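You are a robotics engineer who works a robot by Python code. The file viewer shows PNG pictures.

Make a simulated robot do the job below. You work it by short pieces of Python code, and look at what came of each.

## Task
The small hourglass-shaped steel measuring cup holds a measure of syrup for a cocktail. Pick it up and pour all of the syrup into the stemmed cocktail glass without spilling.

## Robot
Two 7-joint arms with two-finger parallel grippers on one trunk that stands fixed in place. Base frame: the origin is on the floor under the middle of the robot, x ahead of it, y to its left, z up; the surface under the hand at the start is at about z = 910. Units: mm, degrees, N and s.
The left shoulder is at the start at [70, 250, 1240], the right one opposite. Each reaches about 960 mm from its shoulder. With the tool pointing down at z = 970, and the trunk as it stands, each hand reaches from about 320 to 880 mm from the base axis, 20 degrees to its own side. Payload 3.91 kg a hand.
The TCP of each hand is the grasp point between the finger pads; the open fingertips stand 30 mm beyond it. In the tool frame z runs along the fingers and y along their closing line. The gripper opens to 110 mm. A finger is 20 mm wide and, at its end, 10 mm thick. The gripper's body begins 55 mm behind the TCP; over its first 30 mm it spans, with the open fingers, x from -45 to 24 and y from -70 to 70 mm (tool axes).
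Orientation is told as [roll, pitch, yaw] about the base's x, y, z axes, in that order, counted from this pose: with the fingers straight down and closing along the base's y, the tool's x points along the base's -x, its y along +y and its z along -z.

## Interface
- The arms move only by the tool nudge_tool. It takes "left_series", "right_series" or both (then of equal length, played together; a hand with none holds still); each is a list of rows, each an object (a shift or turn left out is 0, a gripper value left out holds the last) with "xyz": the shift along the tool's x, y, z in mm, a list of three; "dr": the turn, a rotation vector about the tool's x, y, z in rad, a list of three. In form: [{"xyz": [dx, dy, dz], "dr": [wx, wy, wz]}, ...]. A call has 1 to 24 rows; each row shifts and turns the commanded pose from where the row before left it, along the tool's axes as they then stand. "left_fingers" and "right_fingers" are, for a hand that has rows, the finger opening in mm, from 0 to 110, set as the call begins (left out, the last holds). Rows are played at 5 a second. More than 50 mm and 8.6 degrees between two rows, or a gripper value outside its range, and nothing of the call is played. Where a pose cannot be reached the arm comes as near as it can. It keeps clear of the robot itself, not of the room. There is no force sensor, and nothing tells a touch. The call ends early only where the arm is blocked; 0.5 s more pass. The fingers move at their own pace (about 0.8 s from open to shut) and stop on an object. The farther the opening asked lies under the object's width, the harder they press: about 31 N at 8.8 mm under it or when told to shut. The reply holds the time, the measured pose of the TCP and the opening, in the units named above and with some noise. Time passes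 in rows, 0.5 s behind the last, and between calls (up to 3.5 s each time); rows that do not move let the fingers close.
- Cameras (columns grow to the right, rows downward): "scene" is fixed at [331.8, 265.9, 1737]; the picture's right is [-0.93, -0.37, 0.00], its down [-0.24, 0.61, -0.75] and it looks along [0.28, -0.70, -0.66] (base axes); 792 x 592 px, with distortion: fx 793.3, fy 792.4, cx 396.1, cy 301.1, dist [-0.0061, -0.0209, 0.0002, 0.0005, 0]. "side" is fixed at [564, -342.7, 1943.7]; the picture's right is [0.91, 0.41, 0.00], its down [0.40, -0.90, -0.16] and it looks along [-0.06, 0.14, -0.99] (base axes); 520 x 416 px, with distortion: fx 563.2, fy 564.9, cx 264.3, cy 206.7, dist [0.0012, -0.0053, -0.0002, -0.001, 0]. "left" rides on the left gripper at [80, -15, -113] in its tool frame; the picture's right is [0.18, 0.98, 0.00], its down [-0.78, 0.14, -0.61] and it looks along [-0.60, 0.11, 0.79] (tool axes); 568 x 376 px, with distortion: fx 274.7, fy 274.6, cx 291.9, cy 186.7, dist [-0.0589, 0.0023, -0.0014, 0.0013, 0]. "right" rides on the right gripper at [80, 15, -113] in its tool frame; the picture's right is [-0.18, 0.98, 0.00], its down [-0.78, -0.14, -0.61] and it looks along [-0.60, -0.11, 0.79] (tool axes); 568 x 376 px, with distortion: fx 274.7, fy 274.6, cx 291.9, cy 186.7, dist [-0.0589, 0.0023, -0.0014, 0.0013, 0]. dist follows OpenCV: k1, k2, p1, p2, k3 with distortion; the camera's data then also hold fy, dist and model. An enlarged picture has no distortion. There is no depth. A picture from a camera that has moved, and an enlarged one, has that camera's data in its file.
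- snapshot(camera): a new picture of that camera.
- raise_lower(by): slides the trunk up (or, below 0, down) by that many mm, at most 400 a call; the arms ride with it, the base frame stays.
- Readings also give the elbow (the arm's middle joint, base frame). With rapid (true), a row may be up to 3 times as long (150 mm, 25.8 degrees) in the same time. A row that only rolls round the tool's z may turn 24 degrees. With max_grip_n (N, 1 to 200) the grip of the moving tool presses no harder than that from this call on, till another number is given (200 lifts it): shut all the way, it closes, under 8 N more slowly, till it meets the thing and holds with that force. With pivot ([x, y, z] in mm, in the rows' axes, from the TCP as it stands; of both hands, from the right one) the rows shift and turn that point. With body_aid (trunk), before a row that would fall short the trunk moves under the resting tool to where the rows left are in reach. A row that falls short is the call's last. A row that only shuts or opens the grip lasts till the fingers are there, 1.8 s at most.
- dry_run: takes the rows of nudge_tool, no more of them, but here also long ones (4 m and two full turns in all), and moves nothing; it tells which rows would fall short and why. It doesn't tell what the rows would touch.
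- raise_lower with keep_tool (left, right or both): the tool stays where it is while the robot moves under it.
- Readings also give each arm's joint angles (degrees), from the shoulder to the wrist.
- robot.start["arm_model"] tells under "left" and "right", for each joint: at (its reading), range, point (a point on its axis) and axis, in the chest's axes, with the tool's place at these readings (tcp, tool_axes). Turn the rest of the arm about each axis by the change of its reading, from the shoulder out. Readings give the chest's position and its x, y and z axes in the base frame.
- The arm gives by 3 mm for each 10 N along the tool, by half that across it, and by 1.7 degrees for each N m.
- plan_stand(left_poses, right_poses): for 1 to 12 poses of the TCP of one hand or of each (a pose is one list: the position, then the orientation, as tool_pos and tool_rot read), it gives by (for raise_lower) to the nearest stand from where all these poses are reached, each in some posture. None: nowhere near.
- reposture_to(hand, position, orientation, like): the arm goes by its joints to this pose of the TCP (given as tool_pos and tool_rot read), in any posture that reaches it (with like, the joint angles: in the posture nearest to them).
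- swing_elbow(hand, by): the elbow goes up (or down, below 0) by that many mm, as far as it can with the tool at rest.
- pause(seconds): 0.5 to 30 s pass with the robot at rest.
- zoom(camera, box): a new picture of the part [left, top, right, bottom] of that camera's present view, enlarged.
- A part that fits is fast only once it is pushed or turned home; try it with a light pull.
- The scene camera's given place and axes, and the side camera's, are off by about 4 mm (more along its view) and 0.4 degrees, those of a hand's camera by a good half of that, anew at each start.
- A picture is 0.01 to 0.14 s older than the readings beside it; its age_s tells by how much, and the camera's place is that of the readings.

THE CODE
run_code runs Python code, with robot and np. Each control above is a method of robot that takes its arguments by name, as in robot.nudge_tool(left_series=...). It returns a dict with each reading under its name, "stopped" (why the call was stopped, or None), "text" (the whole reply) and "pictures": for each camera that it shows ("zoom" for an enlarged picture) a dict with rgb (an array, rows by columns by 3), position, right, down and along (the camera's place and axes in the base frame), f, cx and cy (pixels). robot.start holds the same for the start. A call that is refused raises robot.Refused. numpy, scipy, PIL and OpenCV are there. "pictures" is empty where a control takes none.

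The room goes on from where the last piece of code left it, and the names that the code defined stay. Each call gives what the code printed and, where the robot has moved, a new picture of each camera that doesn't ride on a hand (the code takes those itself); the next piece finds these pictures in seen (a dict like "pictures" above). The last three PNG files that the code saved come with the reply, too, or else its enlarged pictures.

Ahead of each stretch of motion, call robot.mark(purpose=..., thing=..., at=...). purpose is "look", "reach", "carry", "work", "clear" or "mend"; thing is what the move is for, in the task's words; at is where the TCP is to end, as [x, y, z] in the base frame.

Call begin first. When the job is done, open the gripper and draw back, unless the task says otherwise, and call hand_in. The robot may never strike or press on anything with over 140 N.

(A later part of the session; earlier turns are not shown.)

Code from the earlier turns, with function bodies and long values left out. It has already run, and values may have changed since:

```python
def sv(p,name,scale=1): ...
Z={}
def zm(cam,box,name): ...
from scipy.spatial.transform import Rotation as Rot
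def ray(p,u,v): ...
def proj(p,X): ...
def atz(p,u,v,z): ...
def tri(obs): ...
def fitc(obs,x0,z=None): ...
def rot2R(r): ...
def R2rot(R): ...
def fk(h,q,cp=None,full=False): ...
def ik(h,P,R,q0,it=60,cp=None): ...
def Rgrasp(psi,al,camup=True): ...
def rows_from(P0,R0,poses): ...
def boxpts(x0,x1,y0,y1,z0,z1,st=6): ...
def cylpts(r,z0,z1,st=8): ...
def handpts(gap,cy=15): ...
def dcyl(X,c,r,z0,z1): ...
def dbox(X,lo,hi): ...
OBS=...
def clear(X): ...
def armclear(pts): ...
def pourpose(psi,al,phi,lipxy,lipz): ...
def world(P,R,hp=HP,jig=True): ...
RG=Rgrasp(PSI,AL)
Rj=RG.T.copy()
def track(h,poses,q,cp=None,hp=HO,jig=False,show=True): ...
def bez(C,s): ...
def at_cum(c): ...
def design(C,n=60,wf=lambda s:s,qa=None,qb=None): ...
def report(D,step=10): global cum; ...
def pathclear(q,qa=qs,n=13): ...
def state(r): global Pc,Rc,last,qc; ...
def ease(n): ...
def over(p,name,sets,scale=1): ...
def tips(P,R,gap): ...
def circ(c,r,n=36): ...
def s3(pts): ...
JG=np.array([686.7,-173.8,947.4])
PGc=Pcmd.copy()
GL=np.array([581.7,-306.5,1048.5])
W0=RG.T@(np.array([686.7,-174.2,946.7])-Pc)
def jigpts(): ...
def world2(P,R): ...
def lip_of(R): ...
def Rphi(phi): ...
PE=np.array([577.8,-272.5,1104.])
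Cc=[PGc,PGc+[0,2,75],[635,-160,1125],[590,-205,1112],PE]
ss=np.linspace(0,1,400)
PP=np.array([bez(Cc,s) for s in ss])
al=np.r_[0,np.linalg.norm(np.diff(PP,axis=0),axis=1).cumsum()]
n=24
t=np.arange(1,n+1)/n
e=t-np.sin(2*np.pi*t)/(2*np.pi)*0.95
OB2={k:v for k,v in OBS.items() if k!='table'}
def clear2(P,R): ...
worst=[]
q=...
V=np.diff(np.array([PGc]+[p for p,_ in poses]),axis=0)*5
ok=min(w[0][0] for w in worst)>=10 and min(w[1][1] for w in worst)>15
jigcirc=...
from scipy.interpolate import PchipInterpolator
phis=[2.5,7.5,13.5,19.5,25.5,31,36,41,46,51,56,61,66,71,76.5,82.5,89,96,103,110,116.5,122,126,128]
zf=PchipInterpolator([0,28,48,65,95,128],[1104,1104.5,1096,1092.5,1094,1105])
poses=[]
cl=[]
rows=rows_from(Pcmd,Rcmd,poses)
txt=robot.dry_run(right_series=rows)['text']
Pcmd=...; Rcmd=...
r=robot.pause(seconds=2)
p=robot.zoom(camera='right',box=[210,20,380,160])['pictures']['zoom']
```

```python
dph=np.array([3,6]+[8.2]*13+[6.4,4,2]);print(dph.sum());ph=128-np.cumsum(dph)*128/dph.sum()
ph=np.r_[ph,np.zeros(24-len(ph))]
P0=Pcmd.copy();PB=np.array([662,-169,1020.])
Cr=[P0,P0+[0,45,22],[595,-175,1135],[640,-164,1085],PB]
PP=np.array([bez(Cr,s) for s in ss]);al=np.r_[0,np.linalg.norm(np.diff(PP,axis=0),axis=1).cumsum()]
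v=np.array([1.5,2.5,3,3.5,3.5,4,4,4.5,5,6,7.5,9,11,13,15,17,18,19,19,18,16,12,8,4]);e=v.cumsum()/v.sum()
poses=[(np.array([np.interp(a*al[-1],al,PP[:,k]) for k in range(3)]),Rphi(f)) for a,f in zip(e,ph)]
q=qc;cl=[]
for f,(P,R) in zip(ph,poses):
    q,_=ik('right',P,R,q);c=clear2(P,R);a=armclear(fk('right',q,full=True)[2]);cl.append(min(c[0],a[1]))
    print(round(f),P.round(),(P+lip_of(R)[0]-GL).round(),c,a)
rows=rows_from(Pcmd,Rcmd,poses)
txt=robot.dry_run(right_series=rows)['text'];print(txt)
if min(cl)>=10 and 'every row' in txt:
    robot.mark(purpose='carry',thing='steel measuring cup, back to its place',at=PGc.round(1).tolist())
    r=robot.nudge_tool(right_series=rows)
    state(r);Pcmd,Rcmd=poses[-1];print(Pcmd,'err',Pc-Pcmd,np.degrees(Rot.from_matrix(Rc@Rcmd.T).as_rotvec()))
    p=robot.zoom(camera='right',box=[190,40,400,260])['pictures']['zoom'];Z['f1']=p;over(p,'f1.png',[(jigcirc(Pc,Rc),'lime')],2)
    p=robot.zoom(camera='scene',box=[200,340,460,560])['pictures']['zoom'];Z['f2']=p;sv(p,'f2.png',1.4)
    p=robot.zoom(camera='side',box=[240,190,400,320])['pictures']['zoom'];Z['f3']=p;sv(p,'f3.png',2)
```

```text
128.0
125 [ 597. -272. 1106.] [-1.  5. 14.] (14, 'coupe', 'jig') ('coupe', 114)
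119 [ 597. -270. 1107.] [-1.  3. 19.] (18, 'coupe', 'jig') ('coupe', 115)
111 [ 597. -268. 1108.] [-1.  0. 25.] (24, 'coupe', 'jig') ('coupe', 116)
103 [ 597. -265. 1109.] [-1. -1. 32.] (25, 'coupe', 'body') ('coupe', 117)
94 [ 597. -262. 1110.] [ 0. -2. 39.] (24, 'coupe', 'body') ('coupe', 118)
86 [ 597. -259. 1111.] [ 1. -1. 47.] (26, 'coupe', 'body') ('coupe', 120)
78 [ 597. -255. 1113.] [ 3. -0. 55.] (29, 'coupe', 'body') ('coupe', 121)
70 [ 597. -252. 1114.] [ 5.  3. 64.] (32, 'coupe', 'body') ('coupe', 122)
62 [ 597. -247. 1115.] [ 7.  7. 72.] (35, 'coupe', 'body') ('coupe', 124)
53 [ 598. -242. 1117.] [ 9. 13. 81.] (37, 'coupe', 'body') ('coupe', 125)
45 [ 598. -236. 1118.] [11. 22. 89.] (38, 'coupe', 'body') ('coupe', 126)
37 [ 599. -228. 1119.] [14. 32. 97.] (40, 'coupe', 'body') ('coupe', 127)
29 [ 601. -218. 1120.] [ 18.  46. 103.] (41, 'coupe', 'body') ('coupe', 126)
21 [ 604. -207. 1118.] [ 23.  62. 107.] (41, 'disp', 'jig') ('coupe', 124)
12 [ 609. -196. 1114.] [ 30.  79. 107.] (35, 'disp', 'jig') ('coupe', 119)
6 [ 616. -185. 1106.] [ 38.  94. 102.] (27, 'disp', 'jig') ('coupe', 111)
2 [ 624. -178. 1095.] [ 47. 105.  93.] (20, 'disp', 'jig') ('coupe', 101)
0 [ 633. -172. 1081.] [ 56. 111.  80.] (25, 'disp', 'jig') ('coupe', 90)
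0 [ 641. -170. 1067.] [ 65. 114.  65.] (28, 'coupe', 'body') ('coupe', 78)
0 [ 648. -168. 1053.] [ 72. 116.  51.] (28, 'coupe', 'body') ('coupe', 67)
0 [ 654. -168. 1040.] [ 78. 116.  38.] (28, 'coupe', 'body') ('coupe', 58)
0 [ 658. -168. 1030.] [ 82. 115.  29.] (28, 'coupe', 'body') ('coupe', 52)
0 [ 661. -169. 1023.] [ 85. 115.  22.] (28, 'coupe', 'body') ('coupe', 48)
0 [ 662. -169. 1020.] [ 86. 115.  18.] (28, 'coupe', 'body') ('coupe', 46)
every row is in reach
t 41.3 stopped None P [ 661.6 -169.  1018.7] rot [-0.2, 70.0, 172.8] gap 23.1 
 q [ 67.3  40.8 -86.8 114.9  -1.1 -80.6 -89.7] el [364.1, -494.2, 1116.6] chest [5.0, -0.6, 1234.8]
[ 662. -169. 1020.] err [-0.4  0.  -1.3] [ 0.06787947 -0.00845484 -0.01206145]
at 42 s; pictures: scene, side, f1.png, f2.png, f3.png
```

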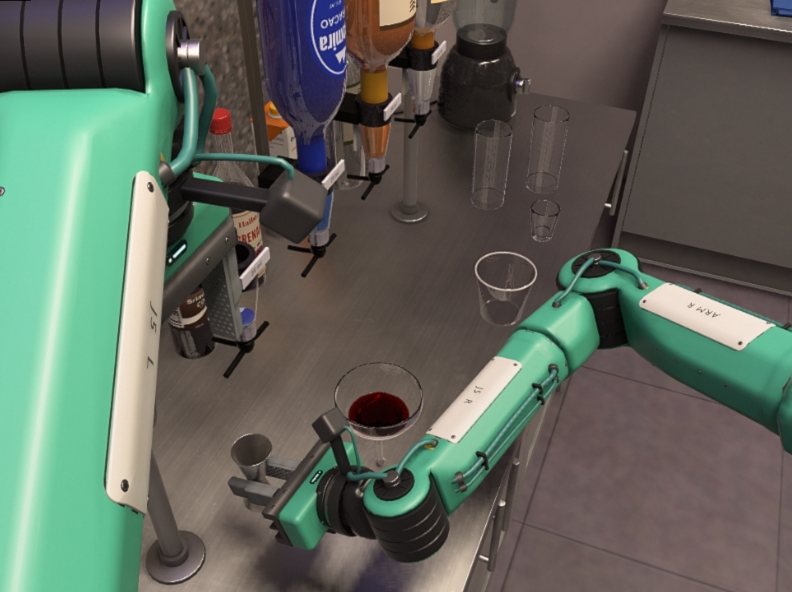

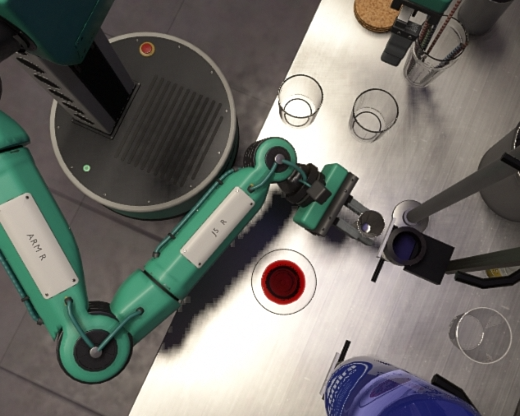

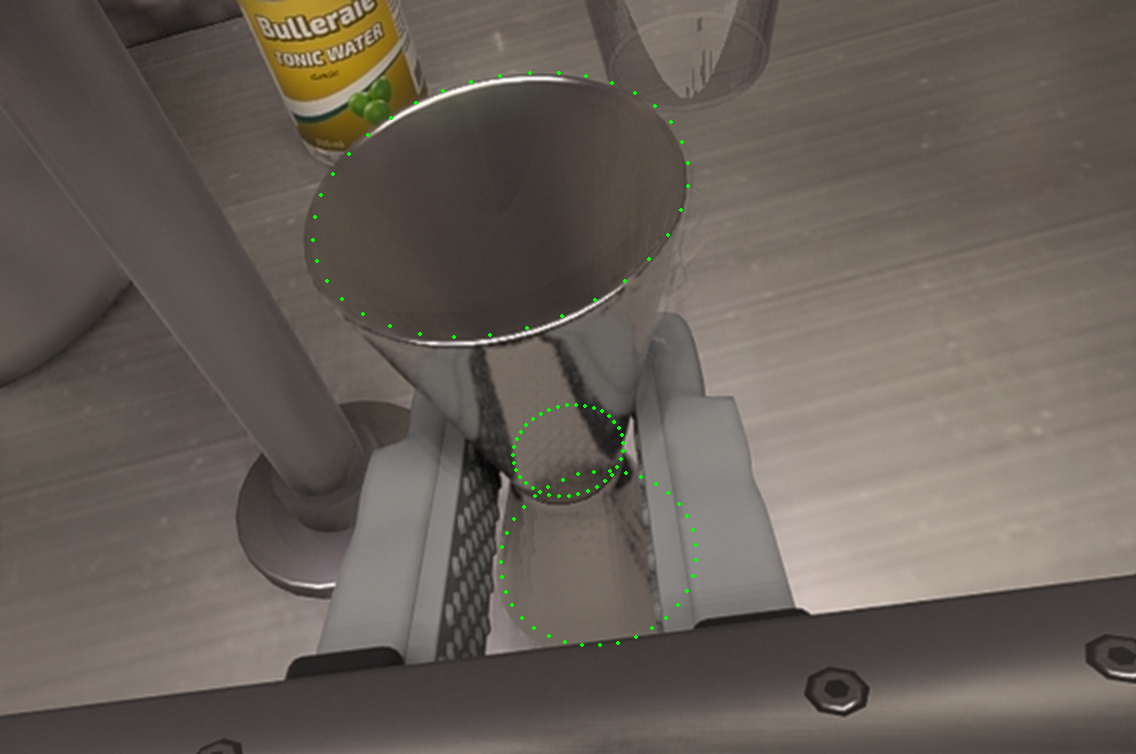

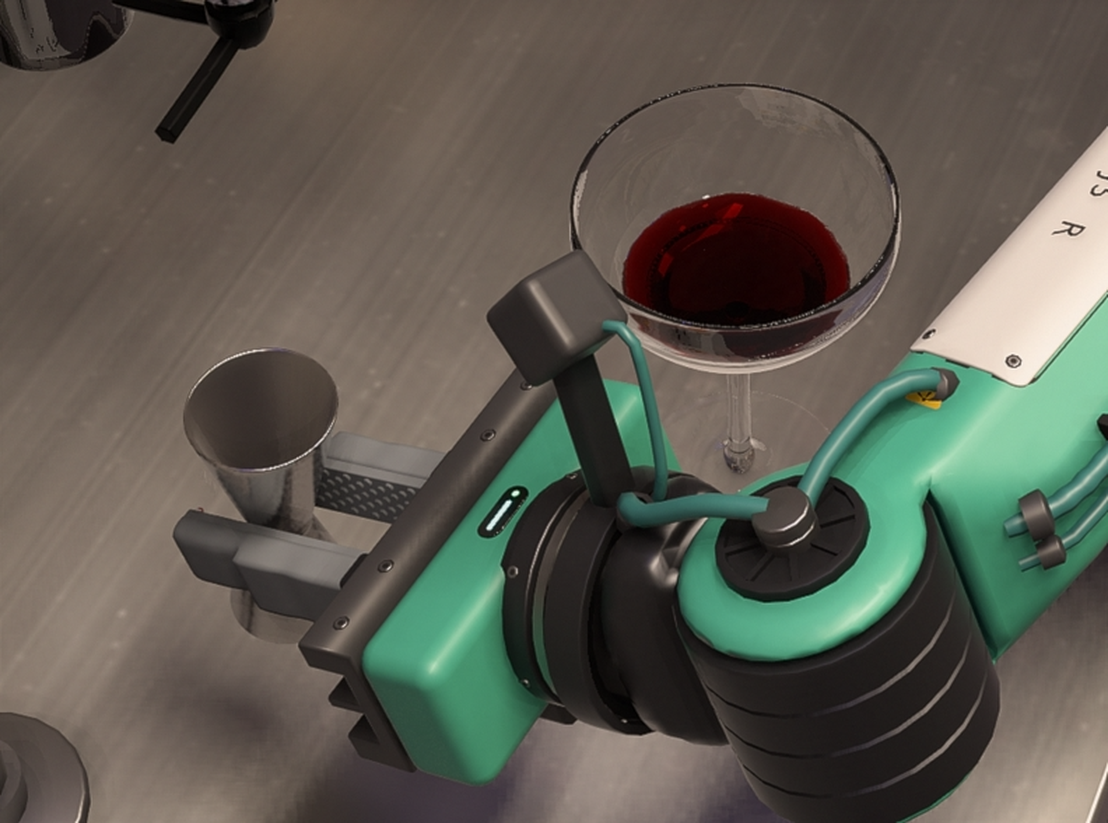

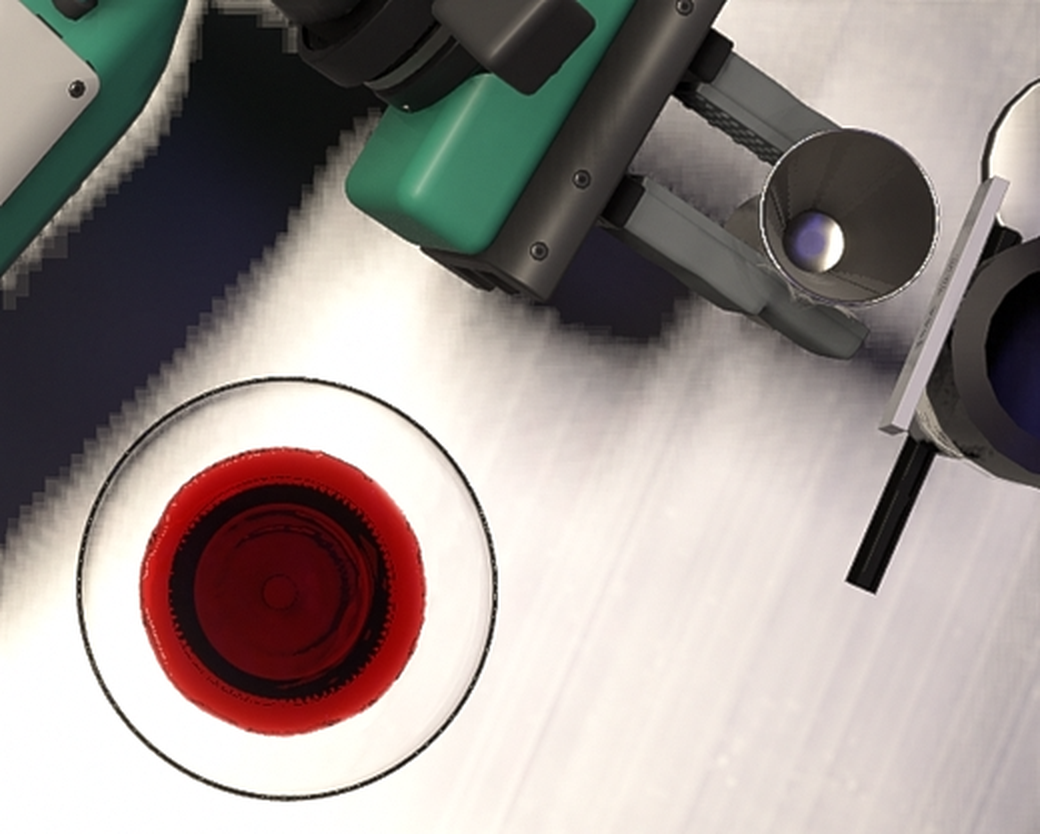

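```python
PD=np.array([678.6,-173.4,952.2])
Cd=[Pcmd,Pcmd+[12,-3,-25],PD+[0,0,25],PD]
v=np.array([4,9,13,14,12,9,5.5,3,1.5]);e=v.cumsum()/v.sum()
poses=[(bez(Cd,s),RG) for s in e]
print([clear2(*p) for p in poses])
robot.mark(purpose='carry',thing='steel measuring cup, back to its place',at=PD.tolist())
r=robot.nudge_tool(right_series=rows_from(Pcmd,Rcmd,poses))
state(r);Pcmd,Rcmd=poses[-1]
p=robot.zoom(camera='right',box=[190,40,400,260])['pictures']['zoom'];sv(p,'i1.png',2)
p=robot.zoom(camera='scene',box=[200,450,350,565])['pictures']['zoom'];sv(p,'i2.png',1.3)
```

```text
[(28, 'coupe', 'body'), (27, 'coupe', 'body'), (27, 'coupe', 'body'), (26, 'coupe', 'body'), (26, 'coupe', 'body'), (26, 'coupe', 'body'), (26, 'coupe', 'body'), (26, 'coupe', 'body'), (26, 'coupe', 'body')]
t 44.0 stopped None P [ 680.7 -173.7  951.4] rot [-0.2, 70.0, 172.8] gap 23.1 
 q [ 63.3  39.1 -90.2 107.3  -7.2 -74.9 -84.8] el [361.9, -485.5, 1091.5] chest [4.0, -1.4, 1235.0]
at 44 s; pictures: scene, side, i1.png, i2.png
```

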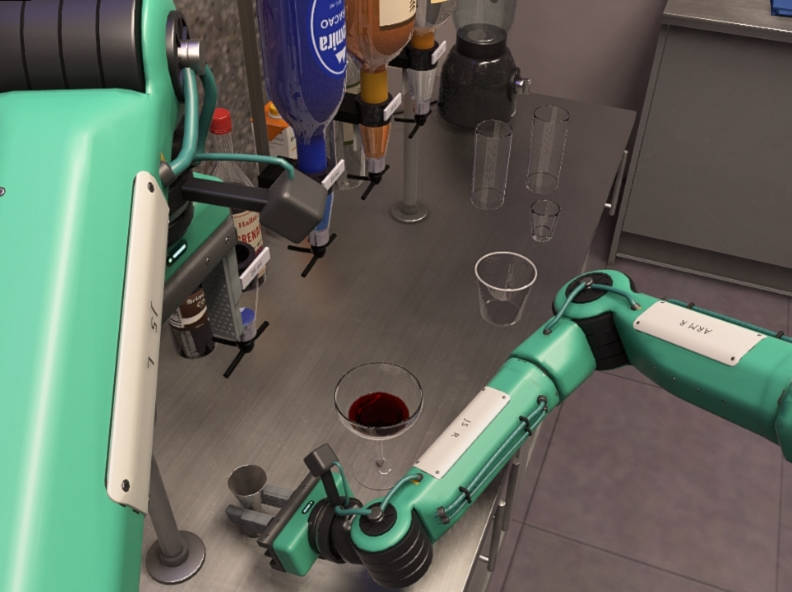

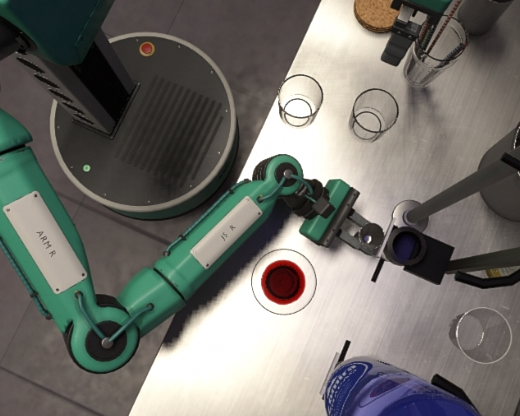

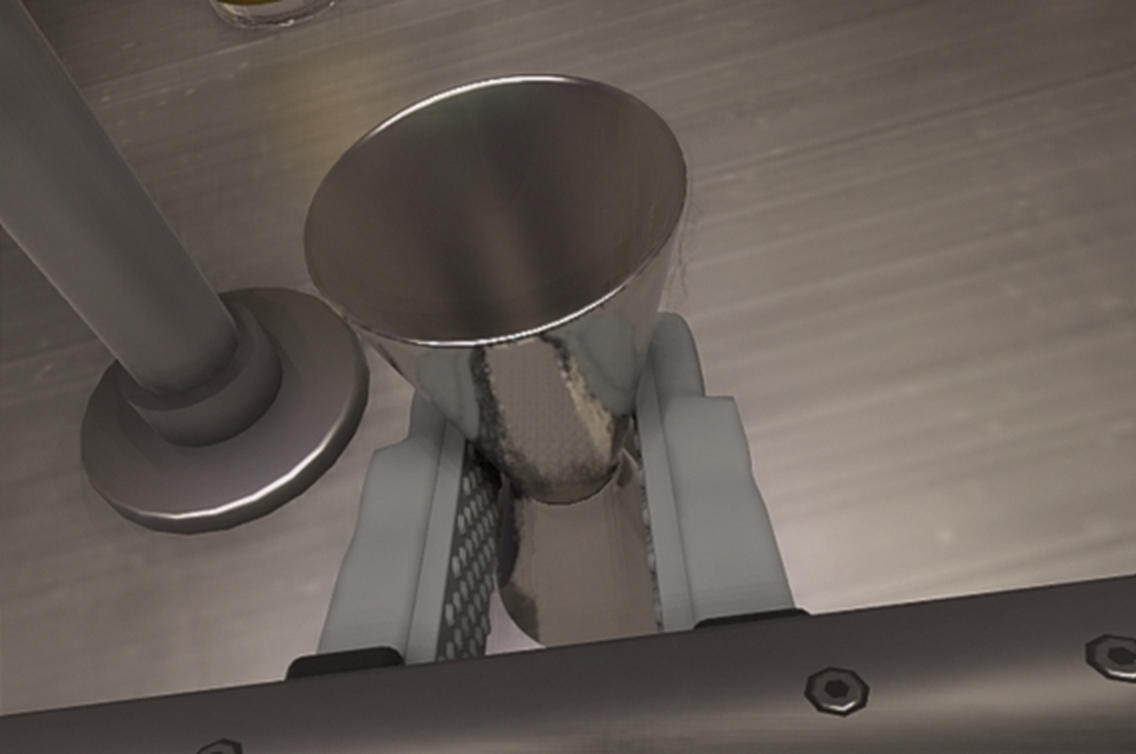

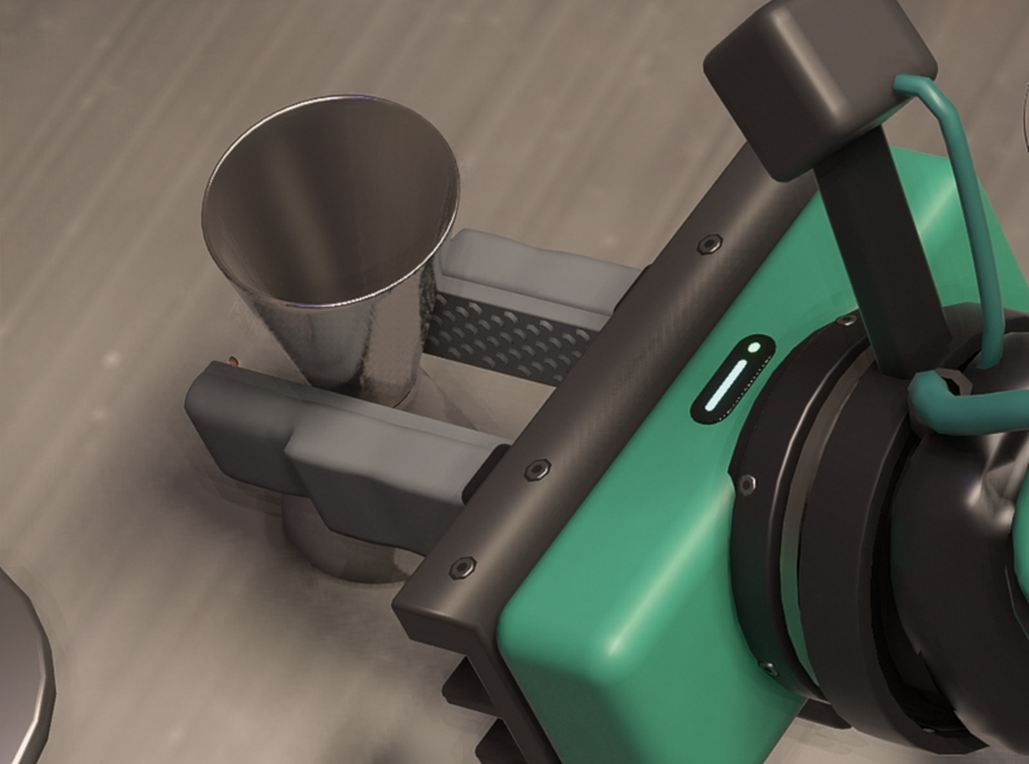

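```python
PF=np.array([535,-160,1085.])
Cf=[Pcmd,Pcmd-70*RG[:,2],Pcmd-125*RG[:,2]+[0,0,15],PF]
poses=[(Pcmd.copy(),RG)]*3+[(bez(Cf,s),RG) for s in ease(12)]
H7=handpts(72);q=qc;cl=[]
for P,R in poses:
    q,e_=ik('right',P,R,q)
    W=world(P,R,H7,False)
    cl.append((min((int(f(X).min()),o,k) for k,X in W.items() for o,f in OB2.items()),armclear(fk('right',q,full=True)[2]),int(dcyl(W['fing'],JG,22,910,999).min())))
print(cl,q.round())
rows=rows_from(Pcmd,Rcmd,poses)
txt=robot.dry_run(right_series=rows)['text'];print(txt)
if 'every row' in txt and min(c[0][0] for c in cl)>10:
    robot.mark(purpose='clear',thing='steel measuring cup',at=PF.tolist())
    r=robot.nudge_tool(right_series=rows,right_fingers=72)
    state(r);Pcmd,Rcmd=poses[-1]
    p=robot.zoom(camera='scene',box=[160,340,480,580])['pictures']['zoom'];sv(p,'j1.png',1.5)
    p=robot.zoom(camera='side',box=[220,170,420,340])['pictures']['zoom'];sv(p,'j2.png',2.2)
    p=robot.snapshot(camera='right')['pictures']['right'];sv(p,'j3.png',2)
```

```text
[((16, 'pole', 'fing'), ('coupe', 26), 13), ((16, 'pole', 'fing'), ('coupe', 26), 13), ((16, 'pole', 'fing'), ('coupe', 26), 13), ((19, 'pole', 'fing'), ('coupe', 29), 13), ((22, 'coupe', 'body'), ('coupe', 33), 13), ((22, 'coupe', 'body'), ('coupe', 42), 13), ((22, 'coupe', 'body'), ('gA', 48), 17), ((26, 'coupe', 'body'), ('gA', 52), 31), ((36, 'coupe', 'fing'), ('gA', 62), 50), ((35, 'gA', 'body'), ('gA', 77), 71), ((35, 'gA', 'body'), ('gA', 94), 92), ((37, 'gA', 'body'), ('gA', 110), 108), ((42, 'gA', 'body'), ('gA', 121), 119), ((46, 'gA', 'body'), ('gA', 127), 124), ((48, 'gA', 'body'), ('gA', 130), 127)] [  69.   42.  -85.  138.    2. -102.  -91.]
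every row is in reach
t 48.2 stopped None P [ 535.1 -159.  1084.6] rot [-0.4, 70.1, 172.6] gap 72.4 
 q [  68.4   42.6  -84.7  137.5    1.5 -101.5  -91.3] el [358.2, -505.7, 1125.6] chest [3.7, -1.0, 1236.9]
at 48 s; pictures: scene, side, j1.png, j2.png, j3.png
```

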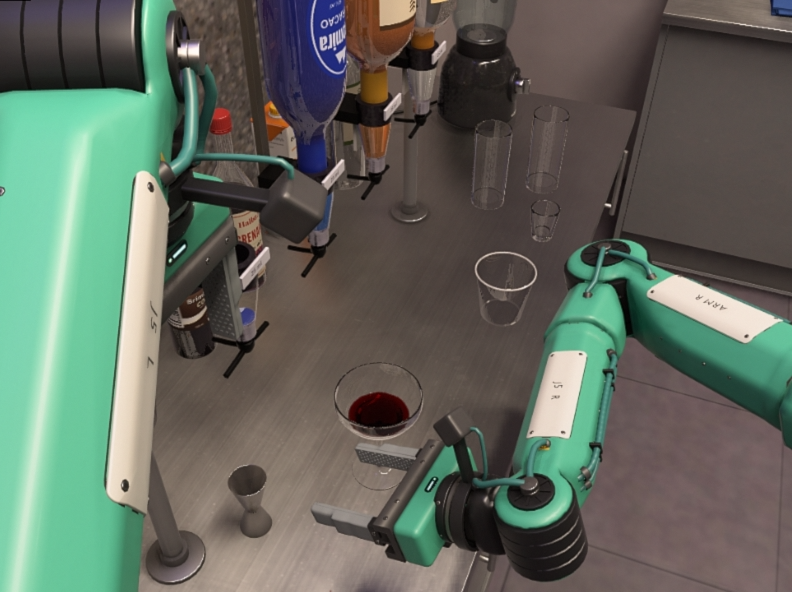

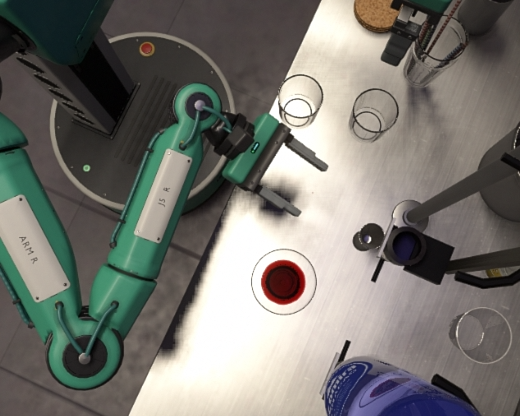

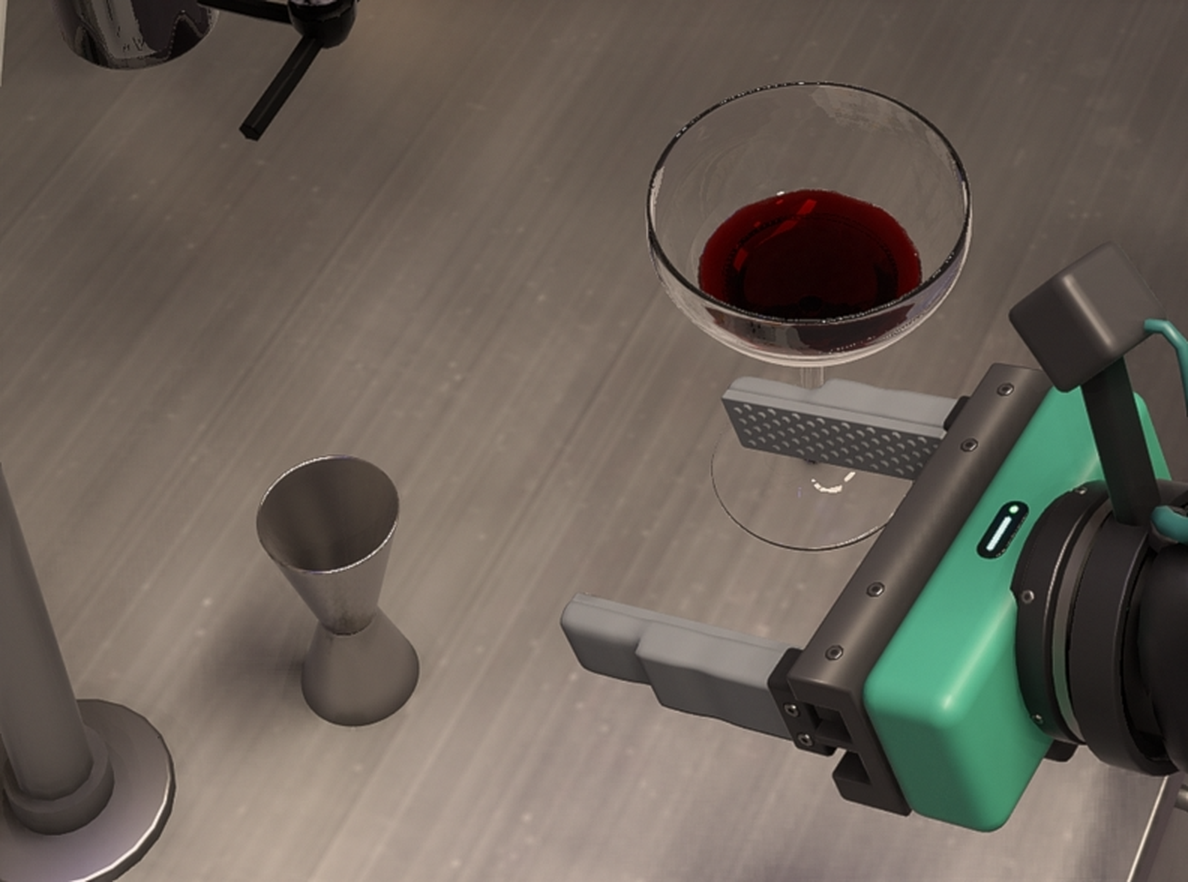

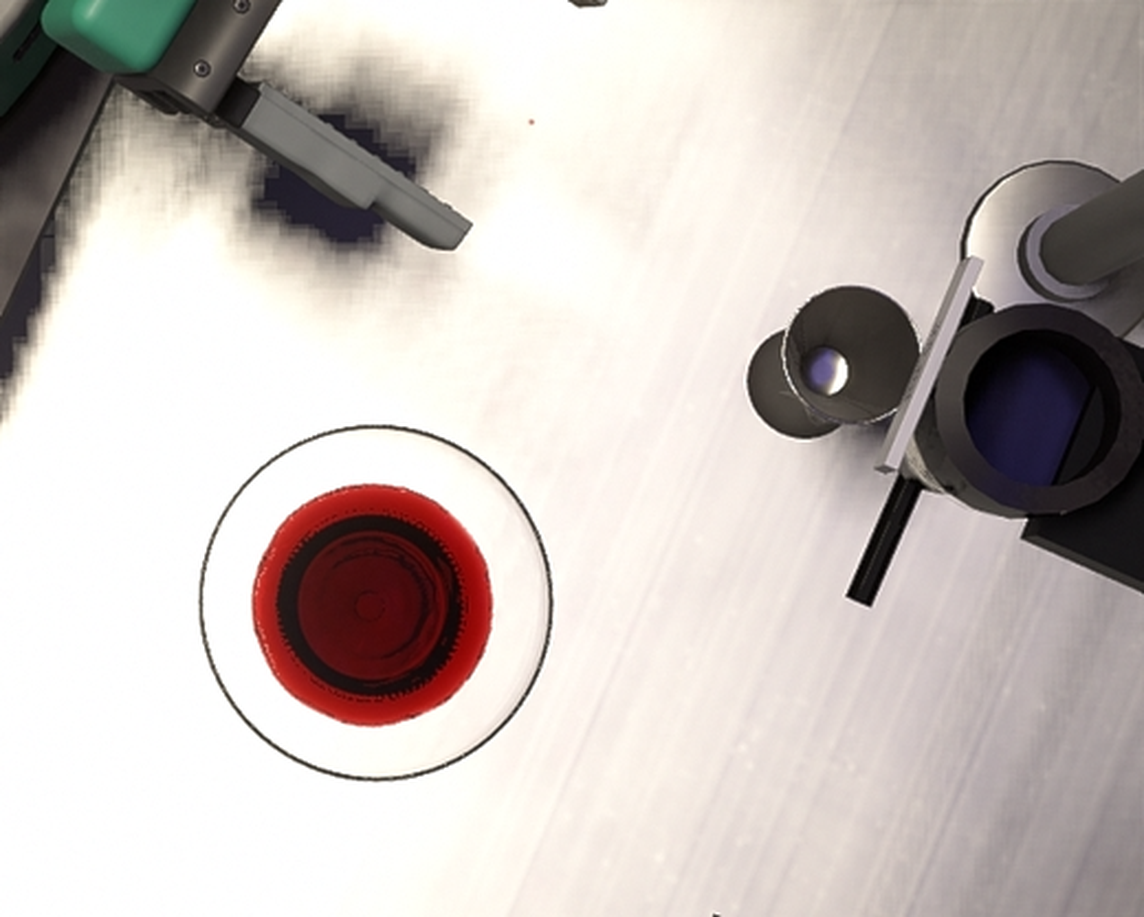

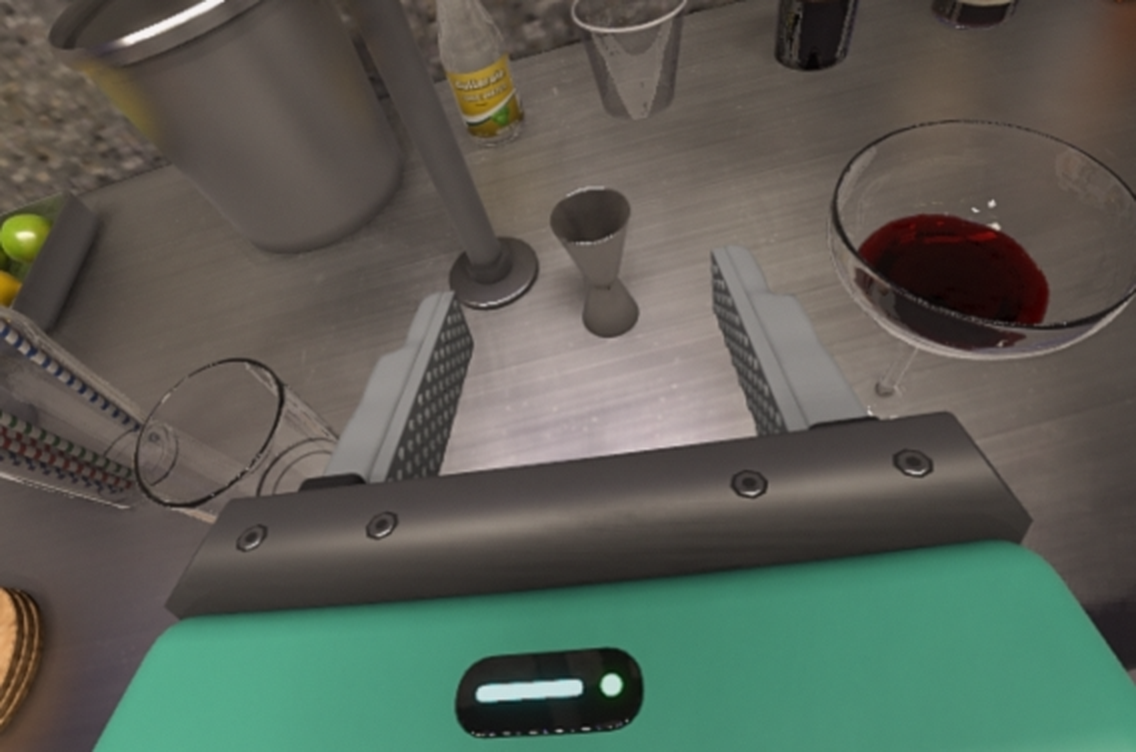

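```python
p=robot.zoom(camera='side',box=[140,250,340,410])['pictures']['zoom'];sv(p,'k1.png',2)
p=robot.zoom(camera='side',box=[270,110,430,240])['pictures']['zoom'];sv(p,'k2.png',2)
p=robot.zoom(camera='left',box=[40,0,320,130])['pictures']['zoom'];sv(p,'k3.png',2)
```

```text
at 48 s; pictures: k1.png, k2.png, k3.png
```

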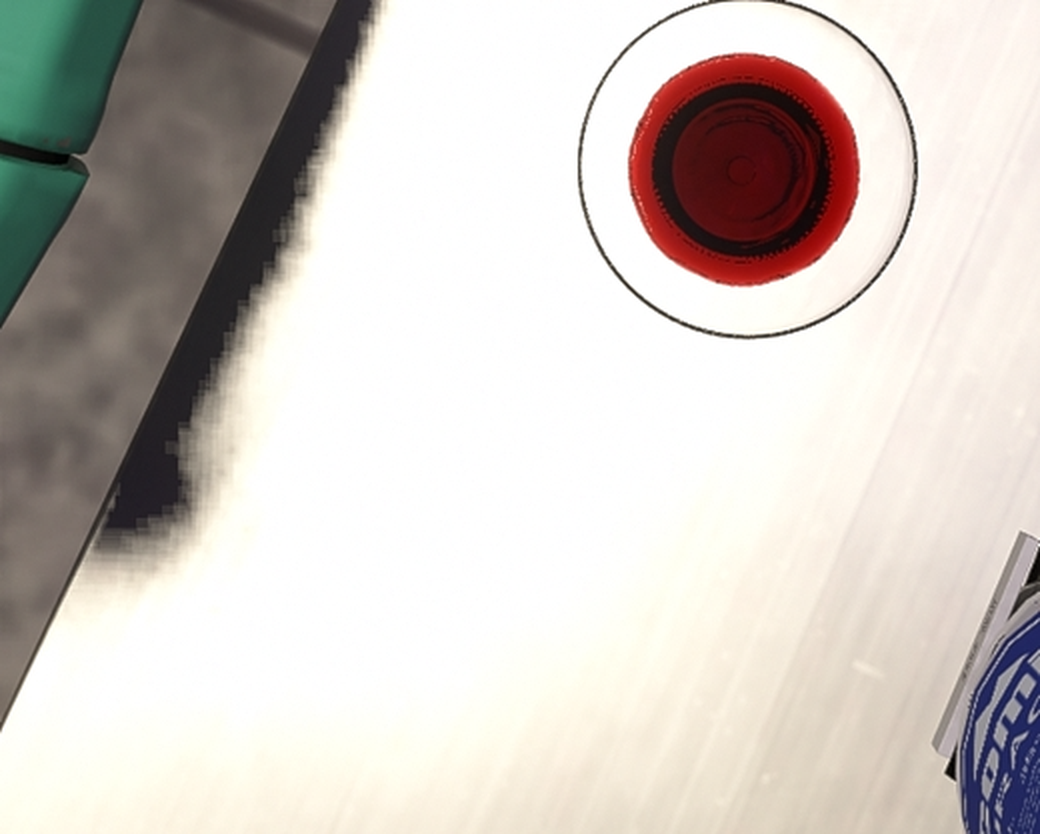

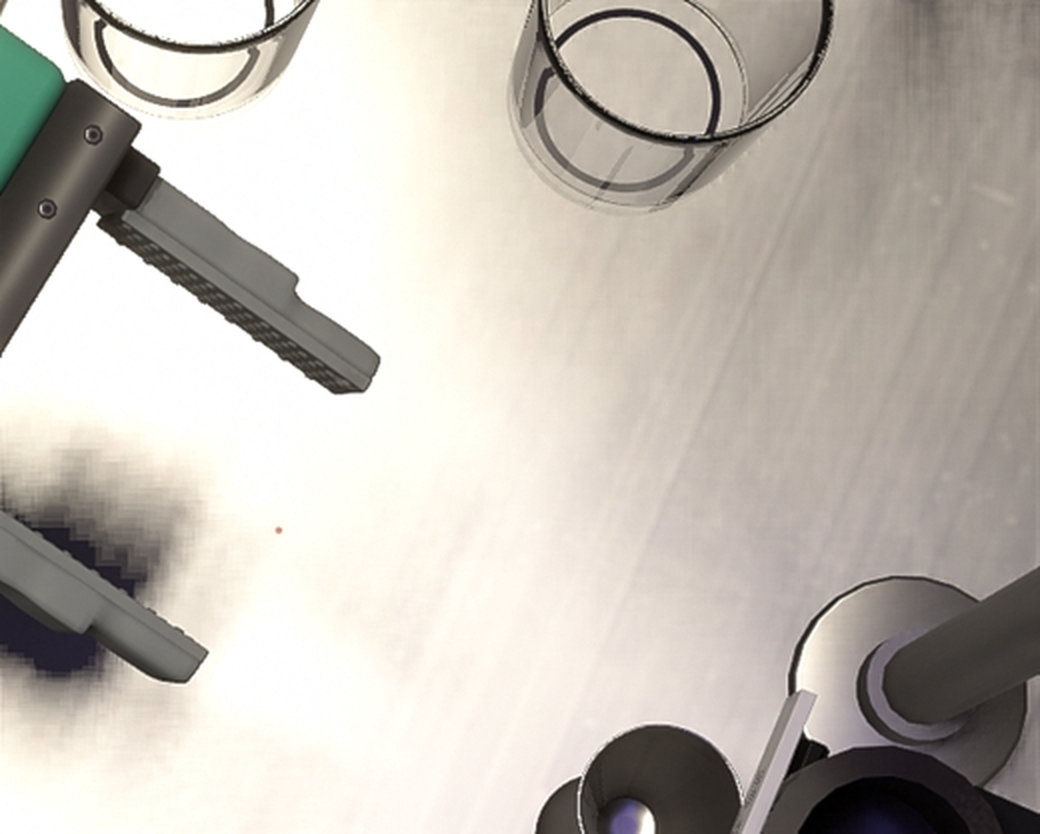

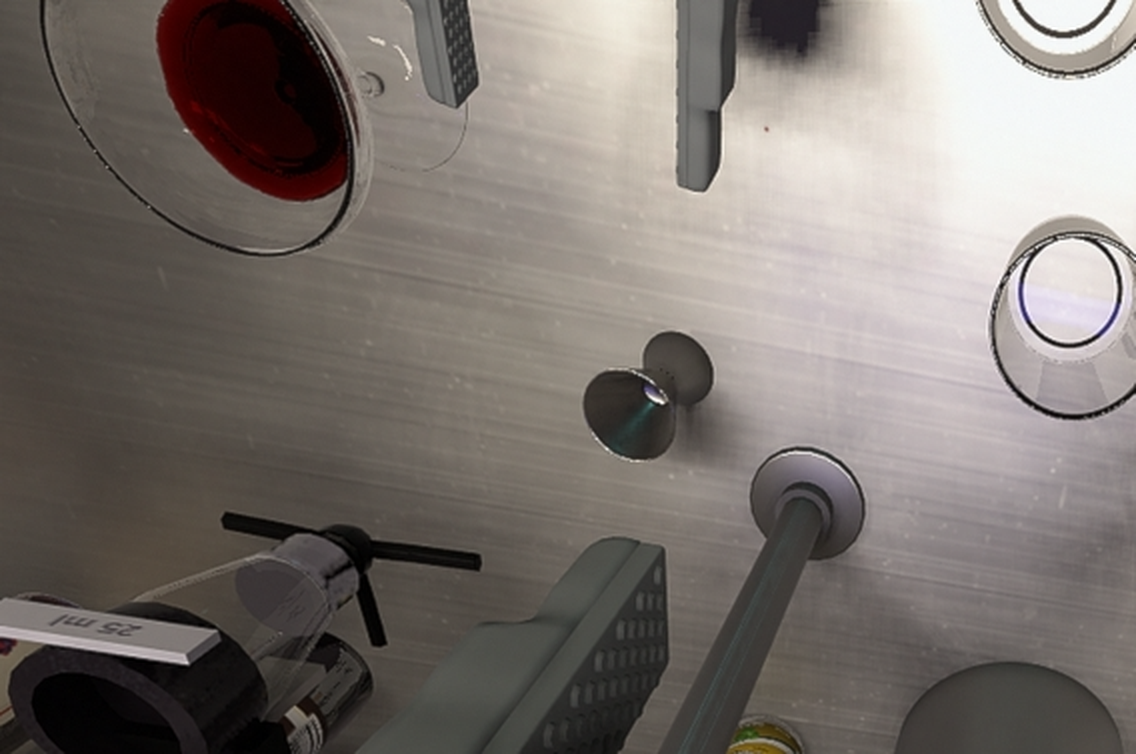

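Request:
hand_in()

```text
Handed in.
```

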